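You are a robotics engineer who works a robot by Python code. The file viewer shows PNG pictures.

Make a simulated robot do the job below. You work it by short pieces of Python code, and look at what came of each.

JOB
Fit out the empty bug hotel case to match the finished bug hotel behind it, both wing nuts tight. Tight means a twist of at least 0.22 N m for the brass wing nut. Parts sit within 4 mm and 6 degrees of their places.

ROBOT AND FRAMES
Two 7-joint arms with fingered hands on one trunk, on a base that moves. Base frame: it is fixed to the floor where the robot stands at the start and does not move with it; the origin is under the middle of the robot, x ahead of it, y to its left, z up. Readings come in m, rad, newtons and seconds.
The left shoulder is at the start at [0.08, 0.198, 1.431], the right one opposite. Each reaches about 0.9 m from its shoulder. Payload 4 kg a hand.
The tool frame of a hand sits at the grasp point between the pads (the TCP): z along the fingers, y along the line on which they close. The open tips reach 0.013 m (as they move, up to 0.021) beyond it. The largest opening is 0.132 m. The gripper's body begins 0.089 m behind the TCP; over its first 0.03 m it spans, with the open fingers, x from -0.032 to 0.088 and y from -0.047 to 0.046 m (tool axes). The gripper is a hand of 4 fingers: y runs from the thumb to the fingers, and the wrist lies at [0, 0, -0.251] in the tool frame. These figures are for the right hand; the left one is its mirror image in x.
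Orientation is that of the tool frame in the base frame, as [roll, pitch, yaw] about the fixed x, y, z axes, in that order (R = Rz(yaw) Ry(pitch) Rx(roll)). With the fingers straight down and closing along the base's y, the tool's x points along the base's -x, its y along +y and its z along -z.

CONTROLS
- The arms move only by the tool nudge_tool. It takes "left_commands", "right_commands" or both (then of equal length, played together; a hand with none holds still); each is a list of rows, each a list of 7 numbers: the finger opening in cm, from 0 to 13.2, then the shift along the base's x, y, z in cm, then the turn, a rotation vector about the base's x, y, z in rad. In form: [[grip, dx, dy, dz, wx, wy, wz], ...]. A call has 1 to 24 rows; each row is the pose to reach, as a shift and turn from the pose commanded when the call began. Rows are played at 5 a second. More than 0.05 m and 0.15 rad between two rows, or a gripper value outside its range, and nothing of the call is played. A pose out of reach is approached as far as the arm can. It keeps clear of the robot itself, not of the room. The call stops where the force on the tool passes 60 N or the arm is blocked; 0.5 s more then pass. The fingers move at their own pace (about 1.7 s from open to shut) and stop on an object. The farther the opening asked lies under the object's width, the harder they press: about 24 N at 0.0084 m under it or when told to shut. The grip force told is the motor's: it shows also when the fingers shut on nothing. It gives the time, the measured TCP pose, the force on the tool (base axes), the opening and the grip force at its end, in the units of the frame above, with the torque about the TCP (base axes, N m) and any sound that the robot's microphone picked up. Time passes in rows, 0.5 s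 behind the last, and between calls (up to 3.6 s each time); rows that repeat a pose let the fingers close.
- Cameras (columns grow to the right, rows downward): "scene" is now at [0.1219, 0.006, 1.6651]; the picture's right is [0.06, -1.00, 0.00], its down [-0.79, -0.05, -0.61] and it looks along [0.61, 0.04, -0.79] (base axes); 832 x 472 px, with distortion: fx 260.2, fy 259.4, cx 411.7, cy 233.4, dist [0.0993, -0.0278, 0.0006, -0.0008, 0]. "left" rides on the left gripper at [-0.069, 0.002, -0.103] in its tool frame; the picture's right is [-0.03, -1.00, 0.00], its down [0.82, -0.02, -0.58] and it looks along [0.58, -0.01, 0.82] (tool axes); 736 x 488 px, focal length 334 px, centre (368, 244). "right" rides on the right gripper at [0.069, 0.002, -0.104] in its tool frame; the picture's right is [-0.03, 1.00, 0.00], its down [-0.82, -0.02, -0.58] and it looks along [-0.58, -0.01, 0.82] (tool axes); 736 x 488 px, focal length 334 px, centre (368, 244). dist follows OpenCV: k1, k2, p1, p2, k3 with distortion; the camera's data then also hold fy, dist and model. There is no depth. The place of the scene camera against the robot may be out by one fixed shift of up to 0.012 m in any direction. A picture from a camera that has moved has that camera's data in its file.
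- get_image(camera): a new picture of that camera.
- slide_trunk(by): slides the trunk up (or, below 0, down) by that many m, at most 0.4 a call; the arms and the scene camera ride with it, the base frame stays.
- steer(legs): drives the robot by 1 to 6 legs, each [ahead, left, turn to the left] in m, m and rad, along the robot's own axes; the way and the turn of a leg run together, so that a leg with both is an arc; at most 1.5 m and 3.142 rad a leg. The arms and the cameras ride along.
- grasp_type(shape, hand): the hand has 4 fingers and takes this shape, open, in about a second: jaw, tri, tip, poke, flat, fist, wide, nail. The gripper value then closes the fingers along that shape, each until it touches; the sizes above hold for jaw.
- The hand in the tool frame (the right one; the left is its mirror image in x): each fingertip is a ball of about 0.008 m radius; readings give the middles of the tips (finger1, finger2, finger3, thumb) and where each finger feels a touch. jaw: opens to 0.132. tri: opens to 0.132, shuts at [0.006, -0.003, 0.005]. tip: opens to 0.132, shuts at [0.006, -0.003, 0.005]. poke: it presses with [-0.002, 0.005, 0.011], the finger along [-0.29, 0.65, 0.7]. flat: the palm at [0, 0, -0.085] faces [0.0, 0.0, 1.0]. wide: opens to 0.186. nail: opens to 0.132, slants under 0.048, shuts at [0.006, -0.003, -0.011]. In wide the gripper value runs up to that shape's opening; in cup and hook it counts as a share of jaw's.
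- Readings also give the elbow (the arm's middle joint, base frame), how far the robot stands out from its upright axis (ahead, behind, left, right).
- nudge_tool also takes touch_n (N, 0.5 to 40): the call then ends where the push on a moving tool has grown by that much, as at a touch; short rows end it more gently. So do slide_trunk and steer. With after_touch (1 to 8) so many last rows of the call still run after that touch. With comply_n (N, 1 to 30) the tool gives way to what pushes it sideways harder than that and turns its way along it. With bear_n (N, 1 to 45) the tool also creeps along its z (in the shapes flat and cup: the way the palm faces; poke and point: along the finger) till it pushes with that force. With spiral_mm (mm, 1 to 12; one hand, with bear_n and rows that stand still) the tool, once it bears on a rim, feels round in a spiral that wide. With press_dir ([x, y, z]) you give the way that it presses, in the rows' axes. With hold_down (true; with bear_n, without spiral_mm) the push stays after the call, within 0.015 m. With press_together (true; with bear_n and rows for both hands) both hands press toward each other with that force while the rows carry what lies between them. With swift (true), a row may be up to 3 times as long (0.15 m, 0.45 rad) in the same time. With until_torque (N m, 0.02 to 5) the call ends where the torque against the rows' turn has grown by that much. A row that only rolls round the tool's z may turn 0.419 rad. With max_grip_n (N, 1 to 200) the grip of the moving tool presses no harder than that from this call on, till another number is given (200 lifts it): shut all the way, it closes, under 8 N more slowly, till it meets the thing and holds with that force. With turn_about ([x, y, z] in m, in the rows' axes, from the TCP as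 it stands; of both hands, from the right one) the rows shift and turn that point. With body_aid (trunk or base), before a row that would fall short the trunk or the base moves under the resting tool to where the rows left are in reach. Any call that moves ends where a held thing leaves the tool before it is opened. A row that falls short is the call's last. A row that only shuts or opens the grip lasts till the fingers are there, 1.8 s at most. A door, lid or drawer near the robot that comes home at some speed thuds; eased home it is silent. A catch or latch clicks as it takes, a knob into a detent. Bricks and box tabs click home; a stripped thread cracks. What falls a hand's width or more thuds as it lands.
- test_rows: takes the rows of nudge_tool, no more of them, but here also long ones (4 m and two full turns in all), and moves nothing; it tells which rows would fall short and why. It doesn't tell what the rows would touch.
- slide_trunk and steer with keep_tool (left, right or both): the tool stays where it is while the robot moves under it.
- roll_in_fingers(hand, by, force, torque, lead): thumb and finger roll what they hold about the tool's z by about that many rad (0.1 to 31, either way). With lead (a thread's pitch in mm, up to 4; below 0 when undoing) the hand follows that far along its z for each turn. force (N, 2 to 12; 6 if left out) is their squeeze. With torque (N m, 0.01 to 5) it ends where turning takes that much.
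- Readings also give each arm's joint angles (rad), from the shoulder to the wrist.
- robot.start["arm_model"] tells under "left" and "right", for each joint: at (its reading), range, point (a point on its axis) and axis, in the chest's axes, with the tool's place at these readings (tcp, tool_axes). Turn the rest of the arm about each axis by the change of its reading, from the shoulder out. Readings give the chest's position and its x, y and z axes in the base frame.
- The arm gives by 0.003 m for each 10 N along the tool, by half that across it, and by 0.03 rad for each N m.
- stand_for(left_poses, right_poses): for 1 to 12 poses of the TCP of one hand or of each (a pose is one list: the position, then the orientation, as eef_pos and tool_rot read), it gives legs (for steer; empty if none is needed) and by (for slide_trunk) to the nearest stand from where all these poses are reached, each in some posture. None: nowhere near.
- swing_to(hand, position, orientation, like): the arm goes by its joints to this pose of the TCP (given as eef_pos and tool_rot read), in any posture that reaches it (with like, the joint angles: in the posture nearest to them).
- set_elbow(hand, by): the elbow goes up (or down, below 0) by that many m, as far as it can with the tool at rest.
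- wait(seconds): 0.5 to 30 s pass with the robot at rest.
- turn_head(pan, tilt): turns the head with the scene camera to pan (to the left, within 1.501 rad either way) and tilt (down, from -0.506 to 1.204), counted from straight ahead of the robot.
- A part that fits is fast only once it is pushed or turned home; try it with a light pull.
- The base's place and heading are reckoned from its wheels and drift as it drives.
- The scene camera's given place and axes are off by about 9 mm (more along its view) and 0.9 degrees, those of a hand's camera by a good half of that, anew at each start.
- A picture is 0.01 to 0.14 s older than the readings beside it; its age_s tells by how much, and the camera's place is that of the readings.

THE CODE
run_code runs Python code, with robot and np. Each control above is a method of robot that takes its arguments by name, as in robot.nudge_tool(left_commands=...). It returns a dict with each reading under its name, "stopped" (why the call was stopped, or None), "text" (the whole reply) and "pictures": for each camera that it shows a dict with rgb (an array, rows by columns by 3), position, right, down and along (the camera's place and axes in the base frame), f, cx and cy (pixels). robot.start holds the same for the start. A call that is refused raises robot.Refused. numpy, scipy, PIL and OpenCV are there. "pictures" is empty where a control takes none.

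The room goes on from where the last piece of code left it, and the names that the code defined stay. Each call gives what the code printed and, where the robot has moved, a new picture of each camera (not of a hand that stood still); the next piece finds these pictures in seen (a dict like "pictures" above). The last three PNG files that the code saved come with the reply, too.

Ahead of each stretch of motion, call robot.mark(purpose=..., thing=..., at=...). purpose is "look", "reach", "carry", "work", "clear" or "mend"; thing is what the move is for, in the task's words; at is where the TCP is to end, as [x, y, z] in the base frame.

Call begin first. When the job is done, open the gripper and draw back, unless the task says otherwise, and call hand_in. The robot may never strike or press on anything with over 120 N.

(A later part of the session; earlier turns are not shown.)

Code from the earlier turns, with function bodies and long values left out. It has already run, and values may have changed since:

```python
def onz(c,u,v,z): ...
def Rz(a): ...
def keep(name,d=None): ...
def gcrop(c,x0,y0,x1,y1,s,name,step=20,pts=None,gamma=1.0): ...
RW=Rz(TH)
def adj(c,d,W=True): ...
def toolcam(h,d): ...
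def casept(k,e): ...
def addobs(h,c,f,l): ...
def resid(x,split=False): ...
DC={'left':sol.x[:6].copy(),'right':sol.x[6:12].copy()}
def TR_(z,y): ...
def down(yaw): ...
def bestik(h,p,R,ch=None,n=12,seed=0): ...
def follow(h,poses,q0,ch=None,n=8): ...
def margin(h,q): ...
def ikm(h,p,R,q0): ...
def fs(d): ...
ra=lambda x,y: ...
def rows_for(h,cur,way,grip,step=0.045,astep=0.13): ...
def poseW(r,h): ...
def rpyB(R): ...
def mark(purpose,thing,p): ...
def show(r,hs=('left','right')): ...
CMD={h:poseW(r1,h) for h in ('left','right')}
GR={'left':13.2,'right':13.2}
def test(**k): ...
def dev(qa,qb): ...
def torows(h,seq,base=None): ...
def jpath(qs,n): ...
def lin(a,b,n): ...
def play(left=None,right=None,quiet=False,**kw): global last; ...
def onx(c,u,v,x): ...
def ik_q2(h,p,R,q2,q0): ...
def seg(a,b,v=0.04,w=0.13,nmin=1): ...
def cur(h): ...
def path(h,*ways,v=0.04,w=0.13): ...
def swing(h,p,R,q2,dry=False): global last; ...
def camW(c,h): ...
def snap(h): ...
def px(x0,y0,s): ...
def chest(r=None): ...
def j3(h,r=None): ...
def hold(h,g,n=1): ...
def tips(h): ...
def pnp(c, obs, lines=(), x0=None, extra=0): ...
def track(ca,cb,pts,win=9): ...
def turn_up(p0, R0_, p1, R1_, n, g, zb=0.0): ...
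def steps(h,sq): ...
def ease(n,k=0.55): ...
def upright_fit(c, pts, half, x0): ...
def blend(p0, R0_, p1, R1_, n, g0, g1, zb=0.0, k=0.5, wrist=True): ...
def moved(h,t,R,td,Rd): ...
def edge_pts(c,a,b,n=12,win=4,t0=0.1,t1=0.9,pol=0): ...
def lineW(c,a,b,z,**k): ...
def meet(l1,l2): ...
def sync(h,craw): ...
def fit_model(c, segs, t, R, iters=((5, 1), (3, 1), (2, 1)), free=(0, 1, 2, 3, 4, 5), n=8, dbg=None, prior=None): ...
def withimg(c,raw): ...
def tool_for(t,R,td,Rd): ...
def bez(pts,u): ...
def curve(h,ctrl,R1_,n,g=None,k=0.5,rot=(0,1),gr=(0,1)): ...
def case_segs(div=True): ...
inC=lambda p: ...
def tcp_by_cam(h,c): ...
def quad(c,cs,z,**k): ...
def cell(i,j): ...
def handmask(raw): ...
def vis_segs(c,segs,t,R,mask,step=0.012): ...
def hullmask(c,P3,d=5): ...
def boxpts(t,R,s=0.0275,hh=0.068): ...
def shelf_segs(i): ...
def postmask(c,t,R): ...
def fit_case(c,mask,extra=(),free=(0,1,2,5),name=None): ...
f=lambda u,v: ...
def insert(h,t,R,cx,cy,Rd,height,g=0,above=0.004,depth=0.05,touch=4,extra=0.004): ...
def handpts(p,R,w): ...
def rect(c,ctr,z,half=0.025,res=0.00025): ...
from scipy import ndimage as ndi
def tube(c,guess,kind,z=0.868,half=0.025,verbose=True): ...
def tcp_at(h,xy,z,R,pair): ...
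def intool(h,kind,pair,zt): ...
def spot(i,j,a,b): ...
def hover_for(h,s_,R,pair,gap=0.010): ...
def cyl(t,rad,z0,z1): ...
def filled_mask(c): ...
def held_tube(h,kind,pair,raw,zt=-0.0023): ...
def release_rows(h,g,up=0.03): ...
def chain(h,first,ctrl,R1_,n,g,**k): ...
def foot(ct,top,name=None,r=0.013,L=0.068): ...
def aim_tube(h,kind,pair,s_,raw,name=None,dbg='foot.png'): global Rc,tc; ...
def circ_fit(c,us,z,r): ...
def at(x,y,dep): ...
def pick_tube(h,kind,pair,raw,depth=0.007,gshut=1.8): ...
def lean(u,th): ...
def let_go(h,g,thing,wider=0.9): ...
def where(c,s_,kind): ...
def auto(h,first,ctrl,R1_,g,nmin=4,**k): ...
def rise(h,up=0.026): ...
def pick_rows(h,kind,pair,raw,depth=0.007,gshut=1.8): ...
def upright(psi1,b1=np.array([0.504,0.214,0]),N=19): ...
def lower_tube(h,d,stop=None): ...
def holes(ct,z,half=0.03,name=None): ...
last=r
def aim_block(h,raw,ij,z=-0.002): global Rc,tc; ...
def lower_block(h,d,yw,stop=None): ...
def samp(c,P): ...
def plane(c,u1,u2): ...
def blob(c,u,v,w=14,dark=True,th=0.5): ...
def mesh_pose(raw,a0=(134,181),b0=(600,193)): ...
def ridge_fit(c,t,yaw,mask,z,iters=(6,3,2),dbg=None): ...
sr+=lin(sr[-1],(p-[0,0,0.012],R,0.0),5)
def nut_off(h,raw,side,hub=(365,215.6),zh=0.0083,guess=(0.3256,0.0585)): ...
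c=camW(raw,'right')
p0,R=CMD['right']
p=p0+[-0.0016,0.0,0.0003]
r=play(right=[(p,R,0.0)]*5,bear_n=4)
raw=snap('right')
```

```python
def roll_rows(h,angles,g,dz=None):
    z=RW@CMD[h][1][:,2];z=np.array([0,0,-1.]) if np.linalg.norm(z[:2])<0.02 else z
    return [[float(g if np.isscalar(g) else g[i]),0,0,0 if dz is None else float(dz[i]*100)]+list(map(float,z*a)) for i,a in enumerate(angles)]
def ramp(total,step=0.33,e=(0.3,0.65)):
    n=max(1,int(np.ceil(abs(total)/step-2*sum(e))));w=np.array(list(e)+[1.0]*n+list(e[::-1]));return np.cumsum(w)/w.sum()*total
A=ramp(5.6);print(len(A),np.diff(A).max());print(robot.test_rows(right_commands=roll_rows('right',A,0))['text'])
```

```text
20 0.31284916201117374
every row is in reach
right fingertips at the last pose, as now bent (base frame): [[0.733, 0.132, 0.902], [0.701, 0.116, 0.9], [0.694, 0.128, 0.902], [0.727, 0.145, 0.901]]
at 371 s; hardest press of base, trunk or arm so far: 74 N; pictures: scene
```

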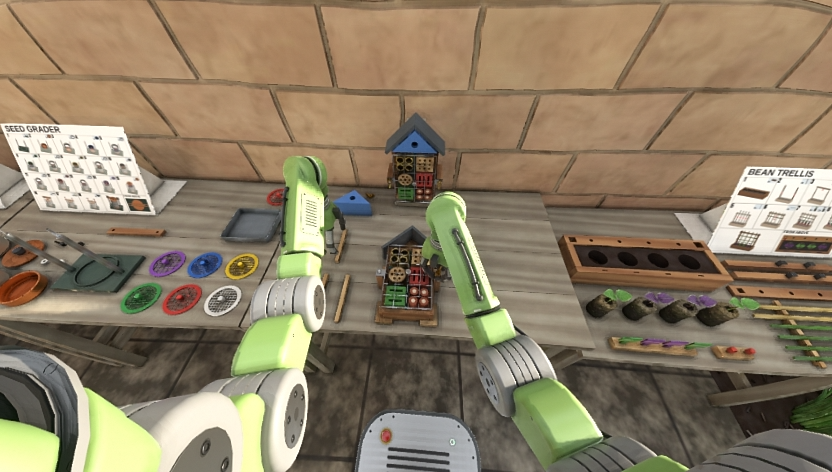

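```python
def screw(h,A,g=0,**k):
    global last
    p0,R0=poseW(last,h);q7=last[h+'_joint angles'][6]
    r=robot.nudge_tool(**{h+'_commands':roll_rows(h,A,g)},**k);last=r;GR[h]=g if np.isscalar(g) else g[-1];CMD[h]=poseW(r,h);show(r,[h])
    print('  sank %.1f mm, q7 turned %.2f'%((p0[2]-CMD[h][0][2])*1000,r[h+'_joint angles'][6]-q7));return r
r=screw('right',A,bear_n=4,until_torque=0.15);print(r['text'][-350:])
raw=snap('right');gcrop(raw,300,140,430,290,7,'a.png',step=10,gamma=0.8)
```

```text
t 375.1 stopped: None chest [-0.1749  0.0027  1.3378]
  right [ 0.3246 -0.0292  0.9006] z [ 0.003  0.001 -1.   ] y [ 0.239 -0.971 -0.001] w 0.0 gf 11.9 F [-4.5  0.3  2.6] T [ 0.01 -0.02  0.03] q [-0.38 -0.17  1.56  0.21  0.64 -1.96  2.35]
  > right_touch: [[0.0192, 0.0028, 0.0039], [-0.0156, 0.0005, 0.0053], [-0.0158, -0.0034, 0.0033], [0.0182, -0.0011, 0.0053]]
  > right joints allow a turn about the tool's z of: [0.698, -5.76]
  > hardest press of base, trunk or arm so far: 74 N
  > stops so far: 2
  sank 5.8 mm, q7 turned 5.23
avel left (down, up): [-0.747, 0.093]
robot x, y, heading: [0.215, 0.0165, 0.279]
stands out: [0.668, 0.275, 0.393, 0.285]
chest position: [0.2245, 0.0189, 1.3378]
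chest axes: [[0.9604, 0.2787, -0.0016], [-0.2787, 0.9604, -0.0008], [0.0013, 0.0012, 1.0]]
head pan, tilt: [0.063, 0.909]
hardest press of base, trunk or arm so far: 74 N
stops so far: 2
at 375 s; hardest press of base, trunk or arm so far: 74 N; pictures: scene, right, a.png
```

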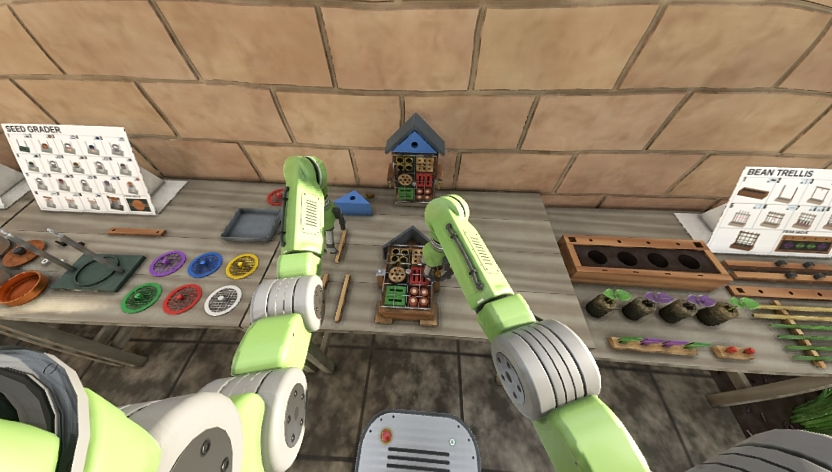

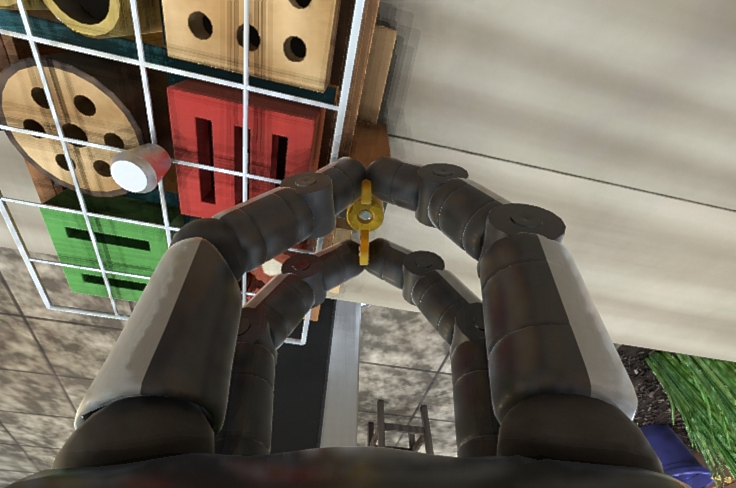

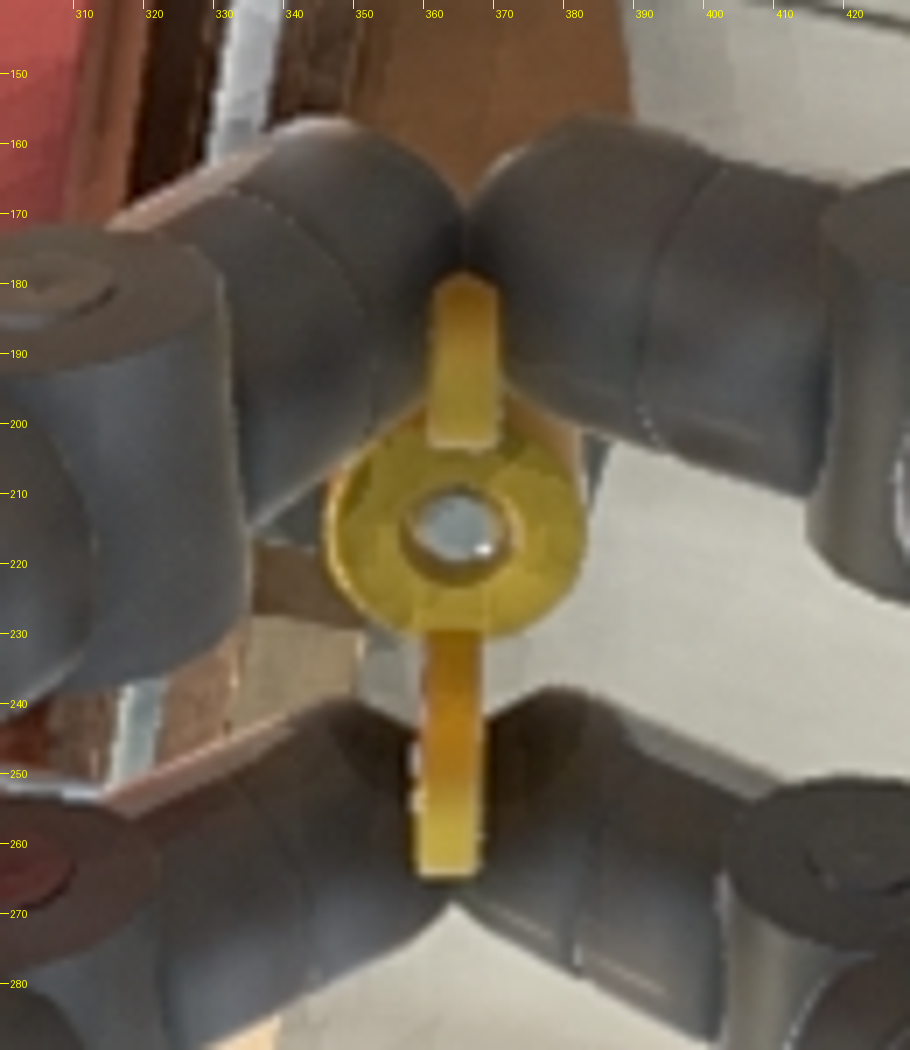

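```python
B=ramp(-np.pi,0.40,e=(0.6,));rows=np.r_[0,0,B];print(np.diff(rows).min())
r=screw('right',rows,g=3.6);print(r['right_fingertips'])
raw=snap('right');gcrop(raw,300,140,430,290,7,'a.png',step=10,gamma=0.8)
```

```text
-0.3831210553158285
t 379.6 stopped: None chest [-0.1722  0.0034  1.3336]
  right [ 0.325  -0.0287  0.8998] z [-0.006 -0.005 -1.   ] y [-0.241  0.97  -0.004] w 0.0355 gf 0.0 F [-0.5 -1.  -0.2] T [ 0.05 -0.02 -0.01] q [-0.38 -0.11  1.21  0.69  0.8  -2.25 -0.63]
  > right joints allow a turn about the tool's z of: [3.84, -2.618]
  > hardest press of base, trunk or arm so far: 74 N
  > stops so far: 2
  sank 0.8 mm, q7 turned -2.98
[[0.0182, 0.026, 0.0058], [-0.0186, 0.0265, 0.0057], [-0.0183, -0.0259, 0.005], [0.0174, -0.0261, 0.0052]]
at 380 s; hardest press of base, trunk or arm so far: 74 N; pictures: scene, right, a.png
```

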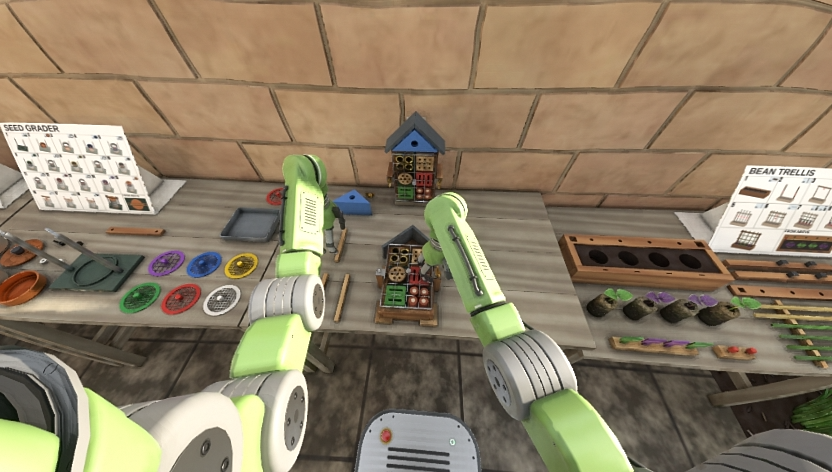

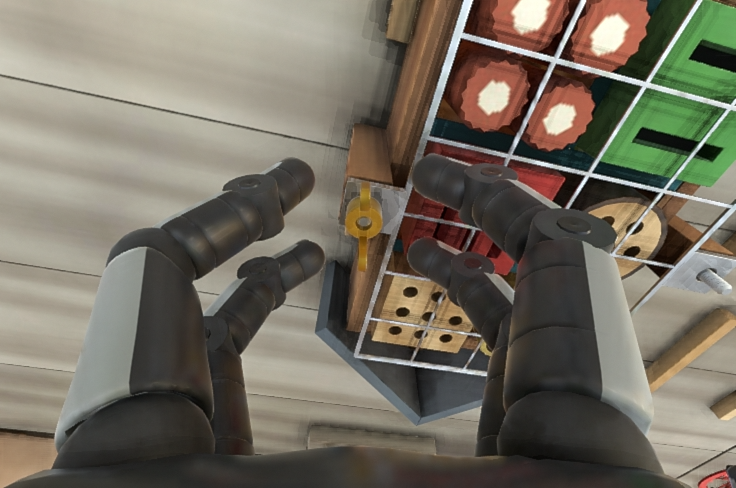

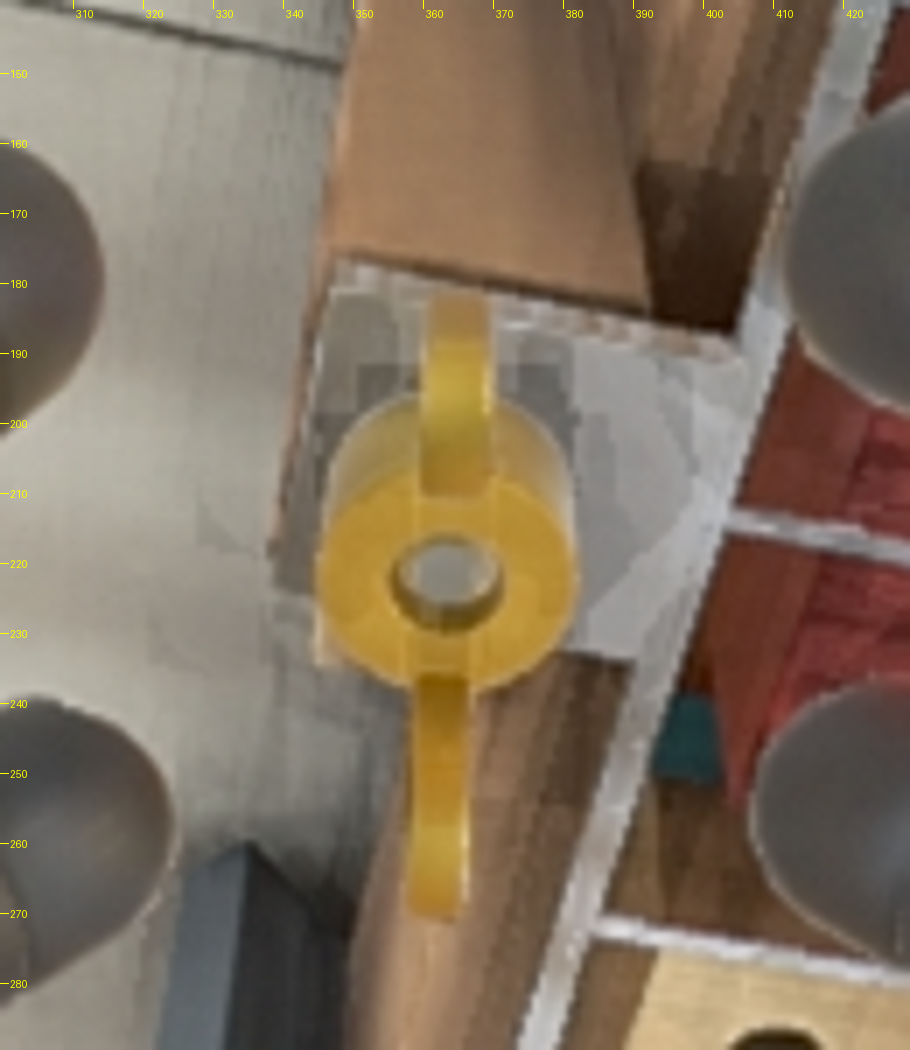

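```python
def stroke(h,shift,total=np.pi,tq=0.2,down_=0.001,step=0.3,g0=3.6,grip=15,pre=0.0):
    global last
    p0,R0=poseW(last,h);sh=(RW@(R0@np.r_[shift[:2],0]))*100+[0,0,-shift[2]*100];A=ramp(total,step)
    rows=[[g0]+list(sh)+[0,0,-pre],[0]+list(sh)+[0,0,-pre],[0]+list(sh)+[0,0,-pre]]+[[0]+list(sh-[0,0,down_*100*min(1,(i+1)/3)])+[0,0,-pre-a] for i,a in enumerate(A)]
    r=robot.nudge_tool(**{h+'_commands':[list(map(float,x)) for x in rows]},until_torque=tq,max_grip_n=grip);last=r;GR[h]=0;CMD[h]=poseW(r,h);show(r,[h])
    R1=CMD[h][1];print('  hand turned %.0f deg'%(np.degrees(np.arctan2(R0[1,0],R0[0,0])-np.arctan2(R1[1,0],R1[0,0]))%360),r[h+'_fingertips']);return r
r=stroke('right',[-0.0015,-0.0003,0.0008])
raw=snap('right');gcrop(raw,300,140,430,290,7,'a.png',step=10,gamma=0.8)
```

```text
t 384.5 stopped: None chest [-0.1745  0.0024  1.3351]
  right [ 0.3242 -0.0274  0.898 ] z [ 0.004  0.004 -1.   ] y [ 0.243 -0.97  -0.003] w 0.0 gf 15.2 F [-8.2 -0.4  0.5] T [-0.   -0.15  0.04] q [-0.38 -0.16  1.59  0.15  0.62 -1.92  2.32]
  > right_touch: [[0.0191, 0.003, 0.0053], [-0.015, -0.0007, 0.0041], [-0.0157, -0.003, 0.0033], [0.0185, -0.0002, 0.0048]]
  > right joints allow a turn about the tool's z of: [0.698, -5.76]
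  > hardest press of base, trunk or arm so far: 74 N
  > stops so far: 2
  hand turned 180 deg [[0.0181, 0.0076, 0.0049], [-0.0179, 0.0044, 0.0043], [-0.0169, -0.0067, 0.0033], [0.0191, -0.0062, 0.005]]
at 384 s; hardest press of base, trunk or arm so far: 74 N; pictures: scene, right, a.png
```

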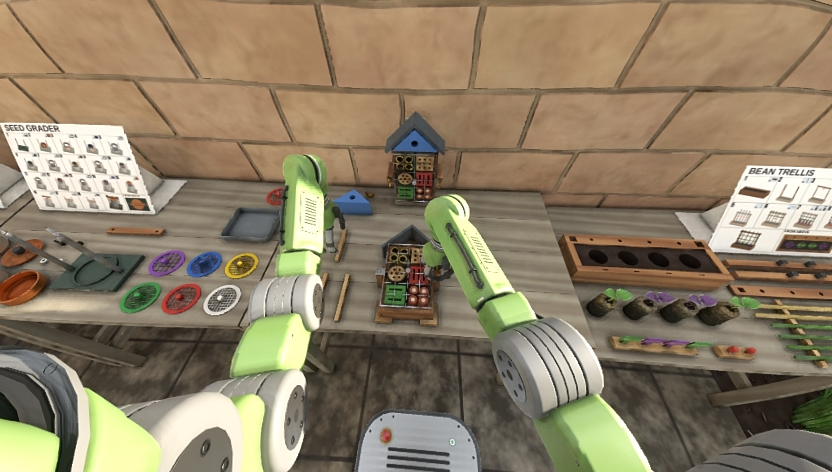

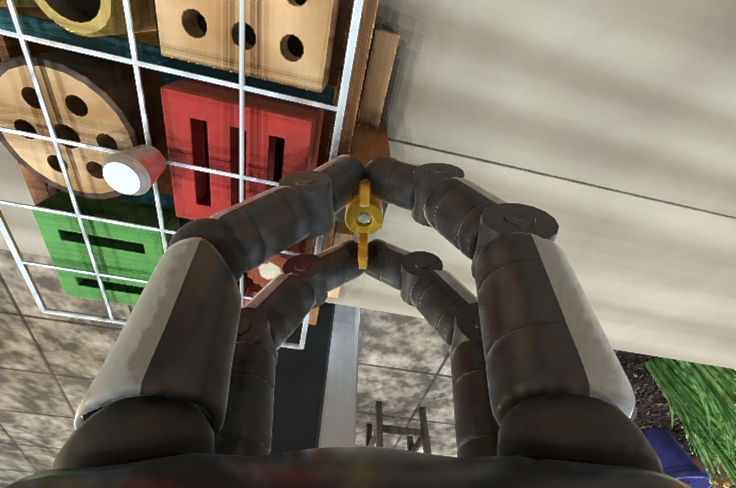

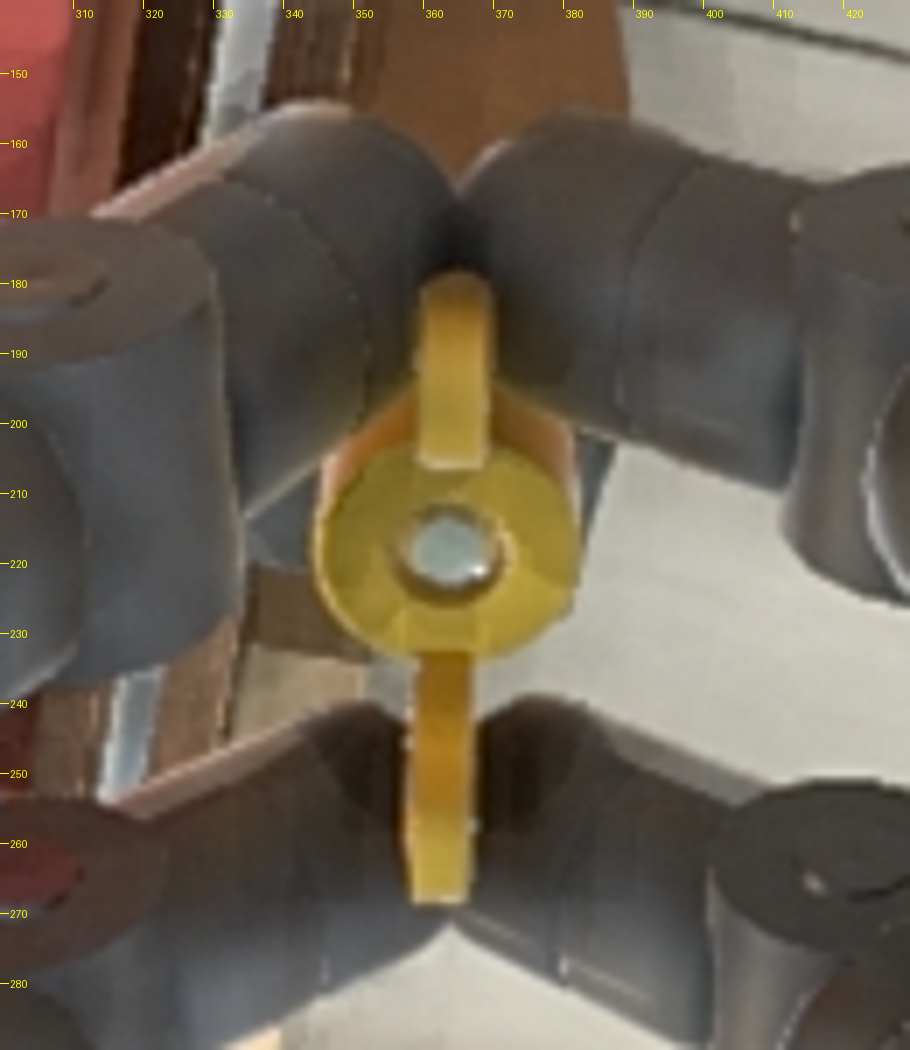

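```python
def back(h,total=np.pi,shiftW=(0,0,0),g=3.6):
    global last
    B=ramp(total,0.40,e=(0.6,));s=RW@np.array(shiftW)*100
    rows=[[g,0,0,0,0,0,0]]+[[g]+list(s*a/total)+[0,0,a] for a in B]
    r=robot.nudge_tool(**{h+'_commands':[list(map(float,x)) for x in rows]});last=r;GR[h]=g;CMD[h]=poseW(r,h);print('  back: touch',r.get(h+'_touch'),CMD[h][0]);return r
def stroke(h,shift,total=np.pi,tq=0.2,endW=(0,0,-0.0007),step=0.3,g0=3.6,grip=15,pre=0.0):
    global last
    p0,R0=poseW(last,h);sh=(RW@(R0@np.r_[shift[:2],0]))*100+[0,0,-shift[2]*100];A=ramp(total,step);e=RW@np.array(endW)*100
    rows=([[g0]+list(sh)+[0,0,-pre]] if np.linalg.norm(sh)>0 or pre else [])+[[0]+list(sh)+[0,0,-pre]]+[[0]+list(sh+e*a/total)+[0,0,-pre-a] for a in A]
    r=robot.nudge_tool(**{h+'_commands':[list(map(float,x)) for x in rows]},until_torque=tq,max_grip_n=grip);last=r;GR[h]=0;CMD[h]=poseW(r,h);show(r,[h])
    R1=CMD[h][1];print('  hand turned %.0f deg'%(np.degrees(np.arctan2(R0[1,0],R0[0,0])-np.arctan2(R1[1,0],R1[0,0]))%360),r[h+'_fingertips']);return r
r=back('right');raw=snap('right');gcrop(raw,300,140,430,290,7,'b.png',step=10,gamma=0.8)
r=stroke('right',[0,0,0],endW=(-0.0025,0,-0.0006))
raw=snap('right');gcrop(raw,300,140,430,290,7,'a.png',step=10,gamma=0.8)
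```

```text
back: touch None [ 0.327  -0.0291  0.8999]
t 392.9 stopped: None chest [-0.1696  0.0037  1.3301]
  right [ 0.3288 -0.0298  0.8981] z [ 0.004  0.003 -1.   ] y [ 0.243 -0.97  -0.002] w 0.0 gf 14.8 F [12.1 -1.1  1.2] T [-0.07  0.04  0.02] q [-0.38 -0.17  1.61  0.16  0.63 -1.94  2.33]
  > right_touch: [[0.0173, 0.0002, 0.0026], [-0.0186, 0.0033, 0.0053], [-0.0175, -0.0008, 0.0035], [0.0168, -0.0023, 0.0009]]
  > right joints allow a turn about the tool's z of: [0.698, -5.76]
  > hardest press of base, trunk or arm so far: 74 N
  > stops so far: 2
  hand turned 180 deg [[0.018, 0.0041, 0.004], [-0.0178, 0.0075, 0.0042], [-0.0184, -0.0061, 0.0039], [0.0201, -0.0036, 0.0021]]
at 393 s; hardest press of base, trunk or arm so far: 74 N; pictures: scene, b.png, a.png
```

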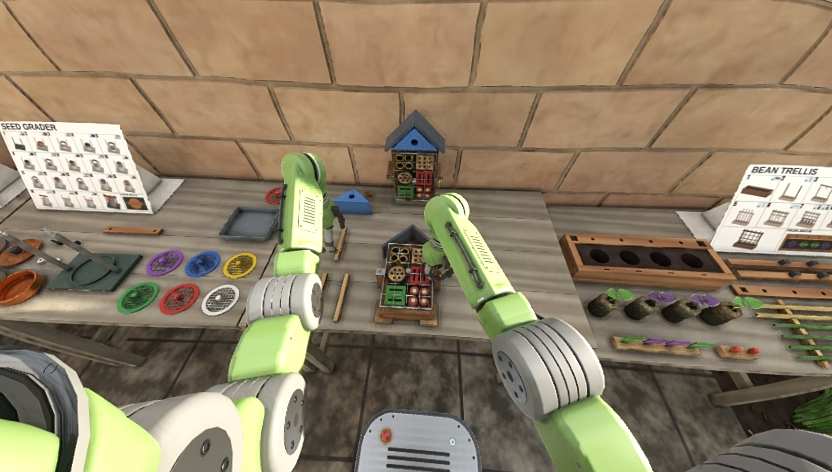

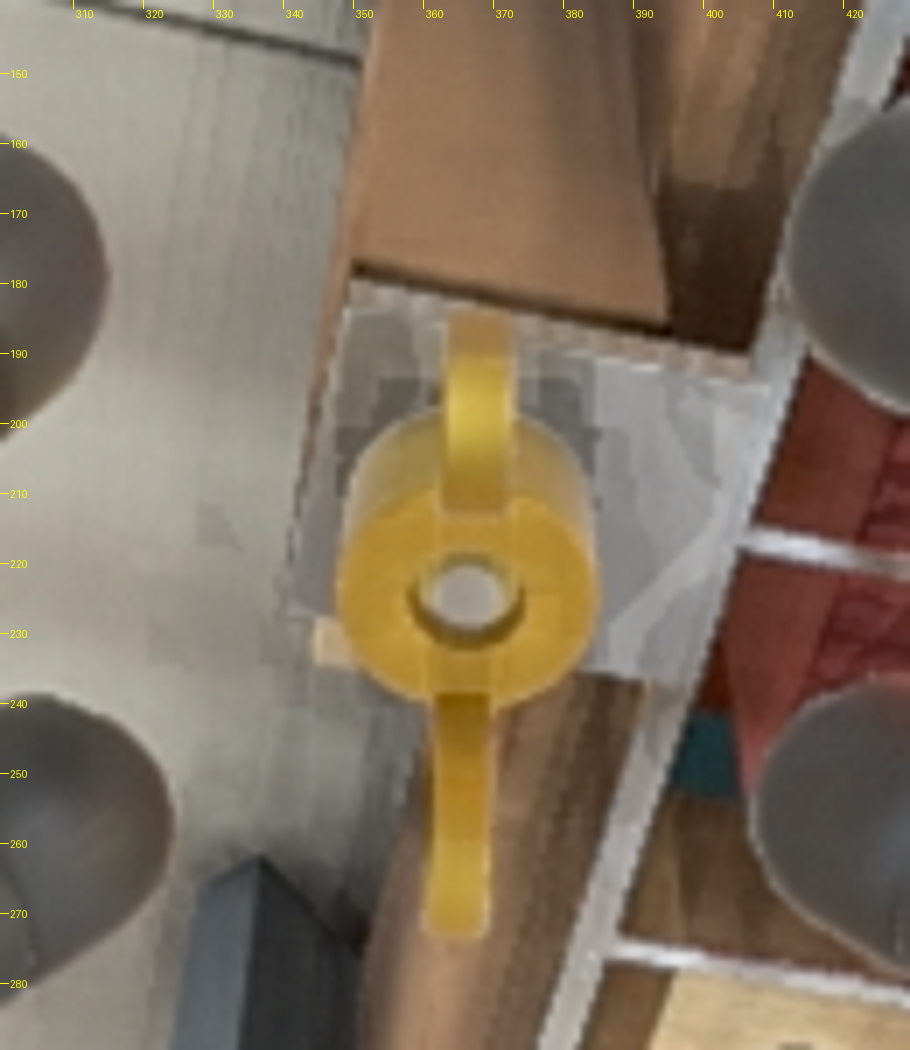

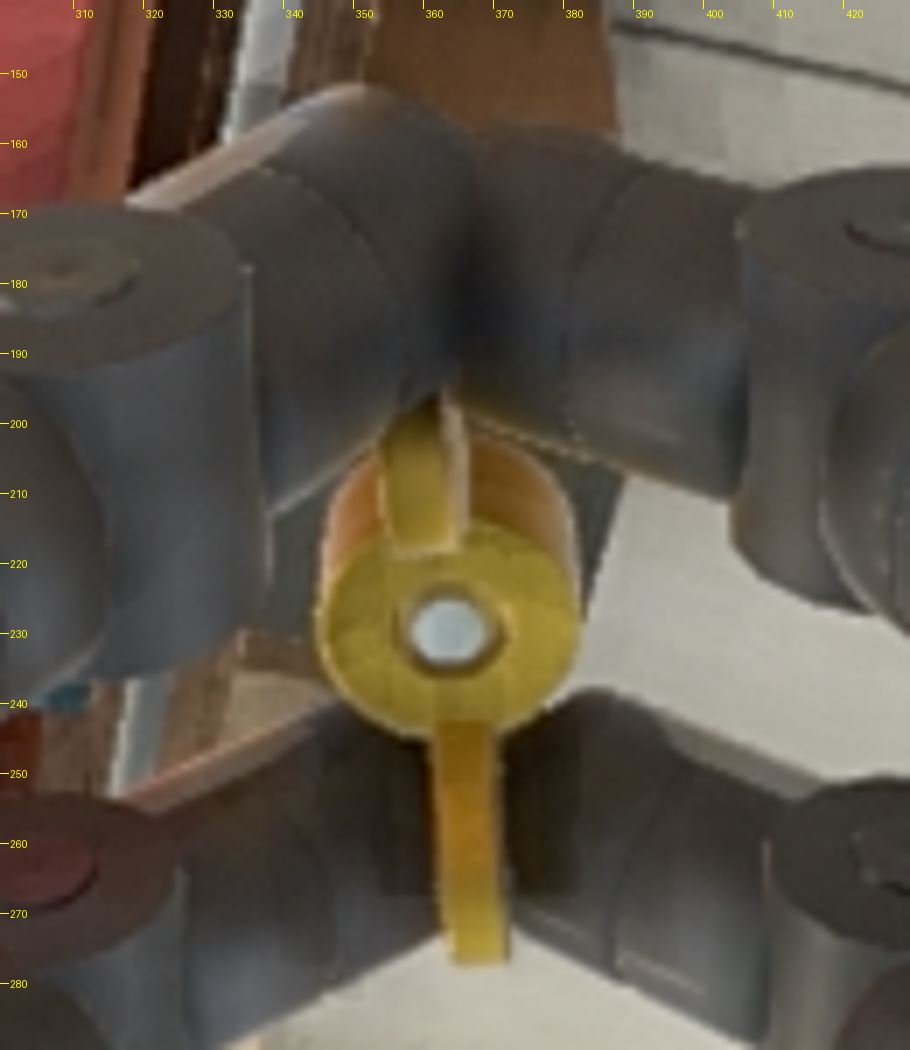

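```python
def stud_px(h,raw,guess=None,name=None):
    ct=withimg(toolcam(h,DC[h]),raw);pz=poseW(last,h)[0][2];z=pz-0.893;im,g=rect(ct,[0,0,0],z,0.016,0.0002)
    br=(im[...,0]-im[...,2])/(im[...,0]+10);m=br>0.38;m=ndi.binary_opening(m,iterations=1);hole=ndi.binary_fill_holes(m)&~m;lab,n=ndi.label(hole);best=None
    for i in range(1,n+1):
        k=lab==i;dd=2*np.sqrt(k.sum()/np.pi)*0.2
        if 3<dd<8 and (best is None or abs(dd-5)<best[0]): best=(abs(dd-5),g[0]+np.array(ndi.center_of_mass(k))*0.0002,dd)
    if name: gcrop(raw,310,150,420,290,6,name,step=10,gamma=0.8)
    print('  stud in hand',None if best is None else (best[1]*1000).round(1),None if best is None else round(best[2],1),'z',round(z,4));return None if best is None else best[1]
r=screw('right',[0],g=3.6);oa=stud_px('right',snap('right'),name='a.png');Ra_=CMD['right'][1]
r=back('right');ob=stud_px('right',snap('right'),name='b.png');Rb_=CMD['right'][1]
print('to go in W: at end',Ra_@np.r_[oa,0]*1000,' at start',Rb_@np.r_[ob,0]*1000)
```

```text
t 395.2 stopped: None chest [-0.1722  0.0026  1.3297]
  right [ 0.3283 -0.0294  0.8974] z [ 0.003  0.006 -1.   ] y [ 0.244 -0.97  -0.006] w 0.0385 gf 0.1 F [ 0.4 -0.4 -0.5] T [-0.01  0.04  0.  ] q [-0.38 -0.15  1.59  0.16  0.63 -1.94  2.32]
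  > left_mean force: [-0.22, 0.12, 0.13]
  > right_mean force: [-0.07, 0.21, -0.48]
  > right joints allow a turn about the tool's z of: [0.698, -5.76]
  > hardest press of base, trunk or arm so far: 74 N
  > stops so far: 2
  sank 0.7 mm, q7 turned -0.00
  stud in hand [-4.2 -0.8] 4.9 z 0.0044
  back: touch None [ 0.3244 -0.0292  0.8976]
  stud in hand [-1.8 -1.6] 4.6 z 0.0046
to go in W: at end [-4.2754 -0.219  -0.0122]  at start [ 2.1499 -1.1496 -0.0033]
at 398 s; hardest press of base, trunk or arm so far: 74 N; pictures: scene, right, a.png, b.png
```

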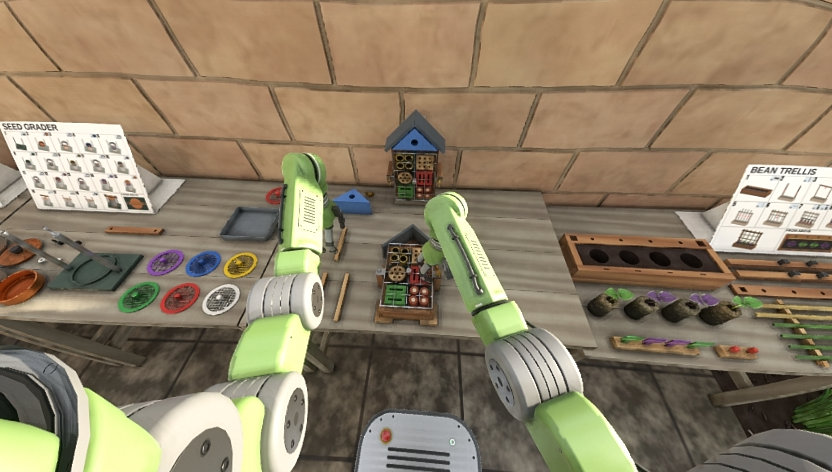

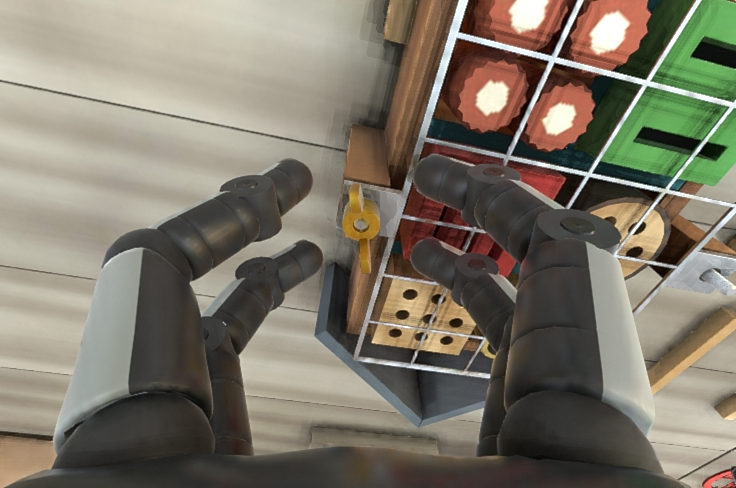

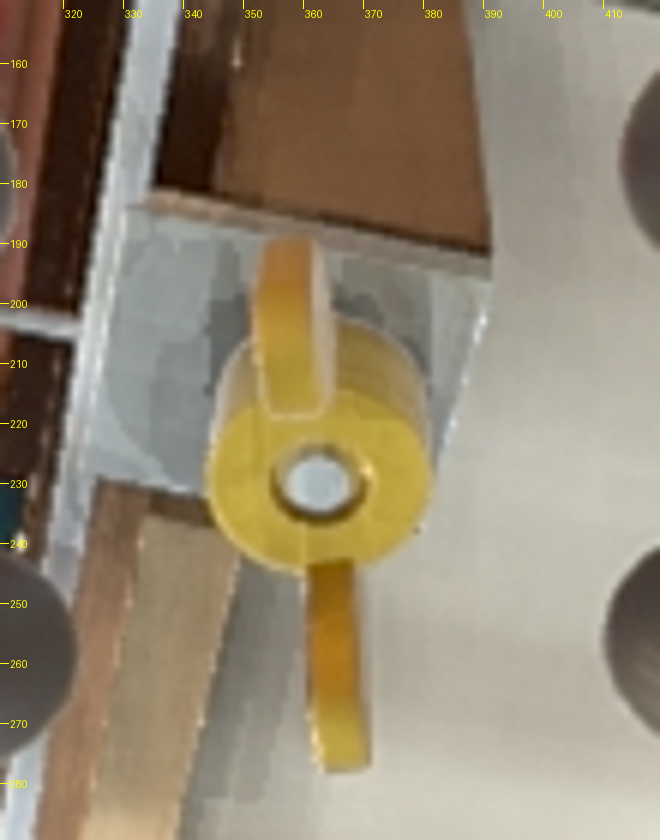

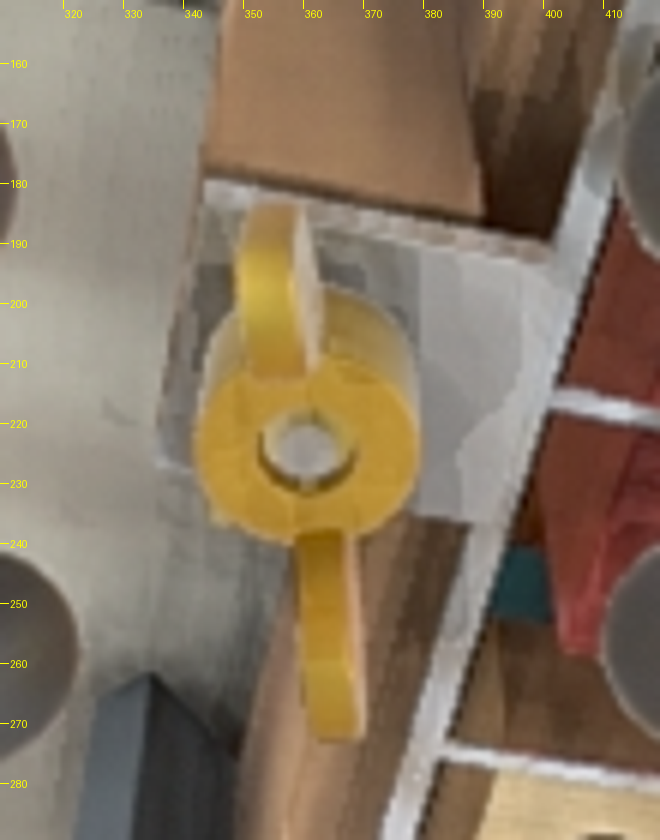

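```python
keep('nutR_ret3');p0,R=CMD['right'];R2=R@Rz(np.radians(-7));p=p0+R@[-0.0005,-0.0016,0]+[0,0,0.0008]
r=play(right=[(p,R2,3.6),(p,R2,0),(p,R2,0)],max_grip_n=8);gcrop(snap('right'),310,150,420,290,6,'a.png',step=10,gamma=0.8)
r=play(right=lin((p,R2,0),(p+[0,0,0.004],R2,0),4),touch_n=2.5);gcrop(snap('right'),310,150,420,290,6,'b.png',step=10,gamma=0.8)
```

```text
right off mm [ 0.  -0.4  0.5] mrad [-1.   3.3 -3.2]
t 400.0 stopped: None chest [-0.1722  0.0028  1.3296]
  right [ 0.3253 -0.0311  0.8989] z [-0.008 -0.007 -1.   ] y [-0.359  0.933 -0.004] w 0.0029 gf 7.9 F [-0.   0.2 -0.8] T [-0.02 -0.02 -0.02] q [-0.38 -0.13  1.29  0.6   0.78 -2.21 -0.78]
  > left_mean force: [0.09, -0.1, 0.17]
  > right_mean force: [0.04, -0.32, 0.44]
  > right_touch: [[0.0179, 0.0015, 0.0055], [-0.0178, 0.0001, 0.0045], [-0.018, -0.0025, 0.0053], [0.0169, -0.0021, 0.0042]]
  > right joints allow a turn about the tool's z of: [3.84, -2.618]
  > hardest press of base, trunk or arm so far: 74 N
  > stops so far: 2
  right off mm [ 0.3 -0.8 -3.9] mrad [-1.   3.3 -4.2]
t 400.9 stopped: stopped in row 2 (right hand): the force on the tool changed by as much as was asked; the commanded pose now lies on the row's line, as far along as the tool got chest [-0.1723  0.0028  1.3297]
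  right [ 0.3256 -0.0315  0.8985] z [-0.008 -0.007 -1.   ] y [-0.358  0.934 -0.004] w 0.0018 gf 6.7 F [-1.8  0.9  0. ] T [-0.03  0.02 -0.02] q [-0.38 -0.13  1.29  0.6   0.78 -2.2  -0.78]
  > right_touch: [[0.017, 0.0017, 0.0042], [-0.0179, 0.0004, 0.0056], [-0.0179, -0.0029, 0.0048], [0.0164, -0.0014, 0.004]]
  > right joints allow a turn about the tool's z of: [3.84, -2.618]
  > hardest press of base, trunk or arm so far: 74 N
  > stops so far: 2
  > stopped in row 2 (right hand): the force on the tool changed by as much as was asked; the commanded pose now lies on the row's line, as far along as the tool got
at 401 s; hardest press of base, trunk or arm so far: 74 N; pictures: scene, right, a.png, b.png
```

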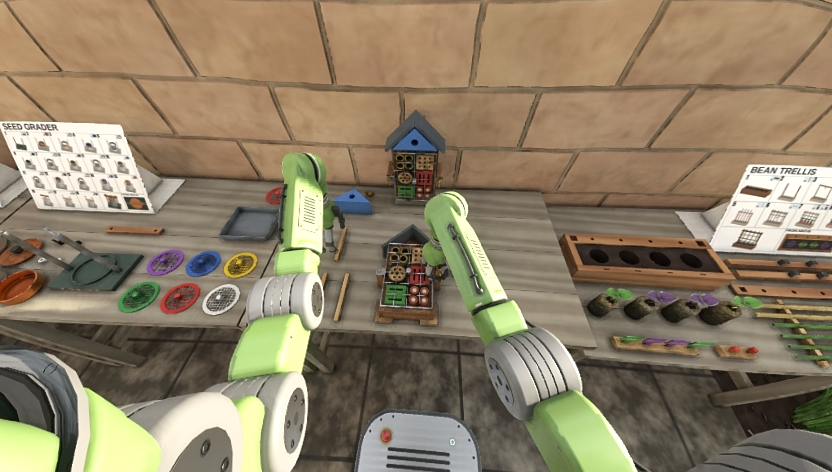

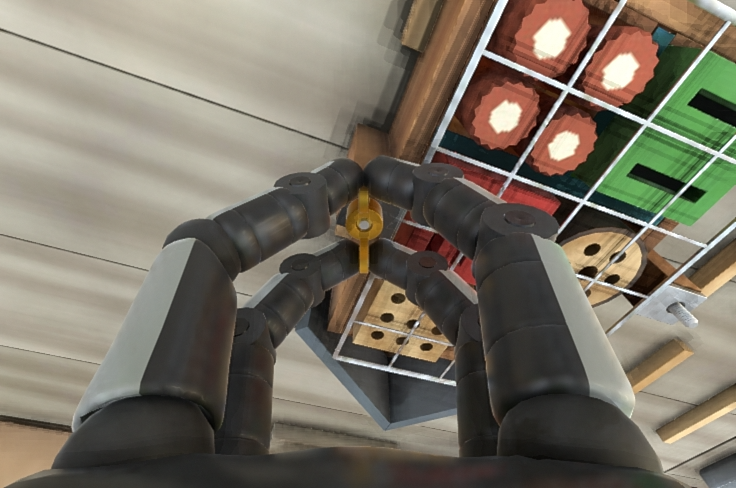

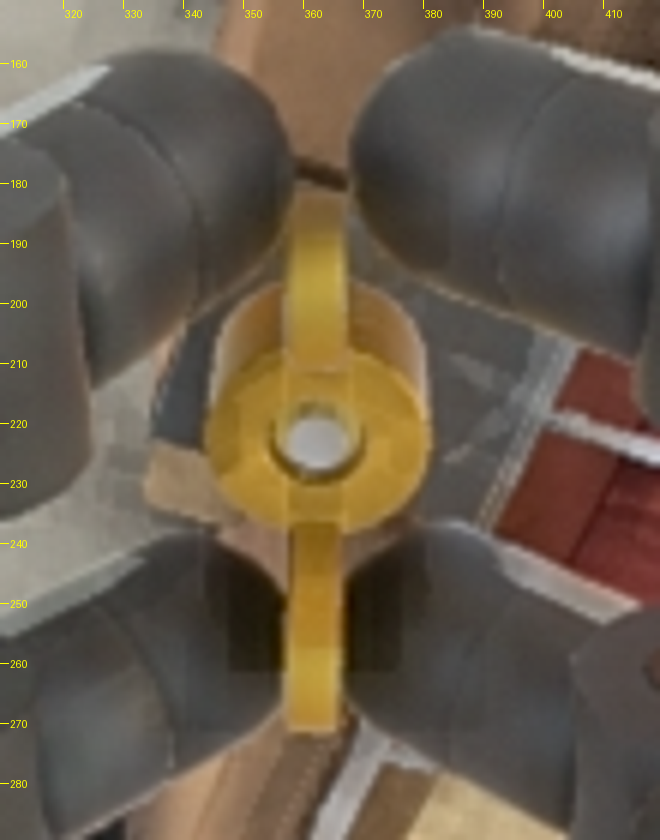

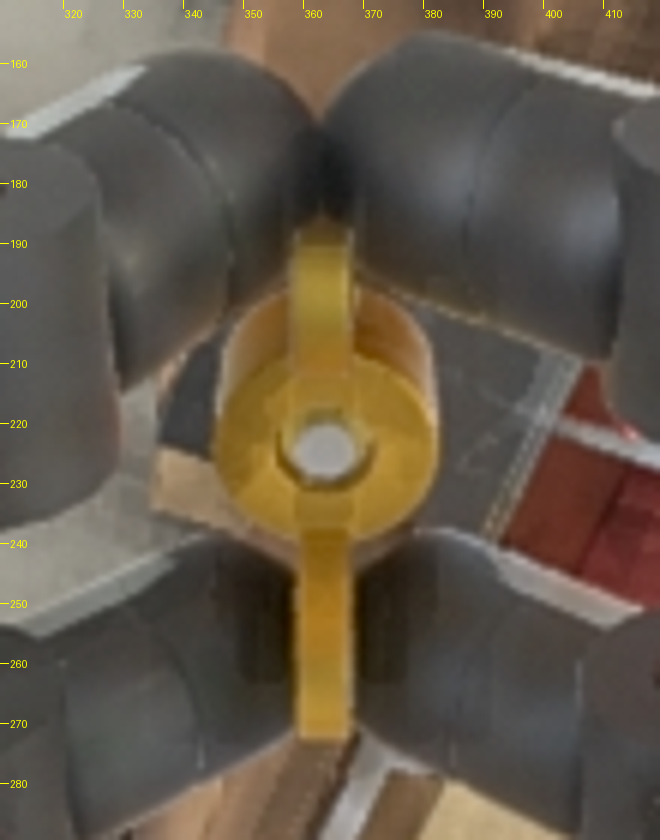

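```python
def turn(h,total=np.pi,endW=(0,0,0),step=0.3,g=0,**k):
    global last
    p0,R0=poseW(last,h);A=ramp(total,step);e=RW@np.array(endW)*100
    rows=[[g]+list(e*a/total)+[0,0,-a] for a in A]
    r=robot.nudge_tool(**{h+'_commands':[list(map(float,x)) for x in rows]},**k);last=r;GR[h]=g;CMD[h]=poseW(r,h);show(r,[h])
    R1=CMD[h][1];print('  hand turned %.0f deg, sank %.1f'%(np.degrees(np.arctan2(R0[1,0],R0[0,0])-np.arctan2(R1[1,0],R1[0,0]))%360,1000*(p0[2]-CMD[h][0][2])),r[h+'_fingertips']);return r
r=turn('right',endW=(-0.002,0,0),bear_n=4,until_torque=0.2);raw=snap('right');RAWS=[raw];gcrop(raw,310,150,420,290,6,'a.png',step=10,gamma=0.8)
```

```text
t 403.9 stopped: None chest [-0.1721  0.0027  1.3297]
  right [ 0.3263 -0.0298  0.8964] z [ 0.009  0.002 -1.   ] y [ 0.356 -0.934  0.002] w 0.0025 gf 8.1 F [ 2.6 -0.   3.7] T [-0.04  0.01  0.  ] q [-0.38 -0.16  1.65  0.08  0.6  -1.89  2.19]
  > right_touch: [[0.0173, 0.0009, 0.0042], [-0.017, 0.0015, 0.004], [-0.0179, -0.0023, 0.004], [0.0169, -0.0017, 0.004]]
  > right joints allow a turn about the tool's z of: [0.698, -5.585]
  > hardest press of base, trunk or arm so far: 74 N
  > stops so far: 2
  hand turned 180 deg, sank 2.1 [[0.0179, 0.0071, 0.0039], [-0.0183, 0.0061, 0.0057], [-0.0181, -0.0066, 0.0038], [0.019, -0.0072, 0.0043]]
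at 404 s; hardest press of base, trunk or arm so far: 74 N; pictures: scene, right, a.png
```

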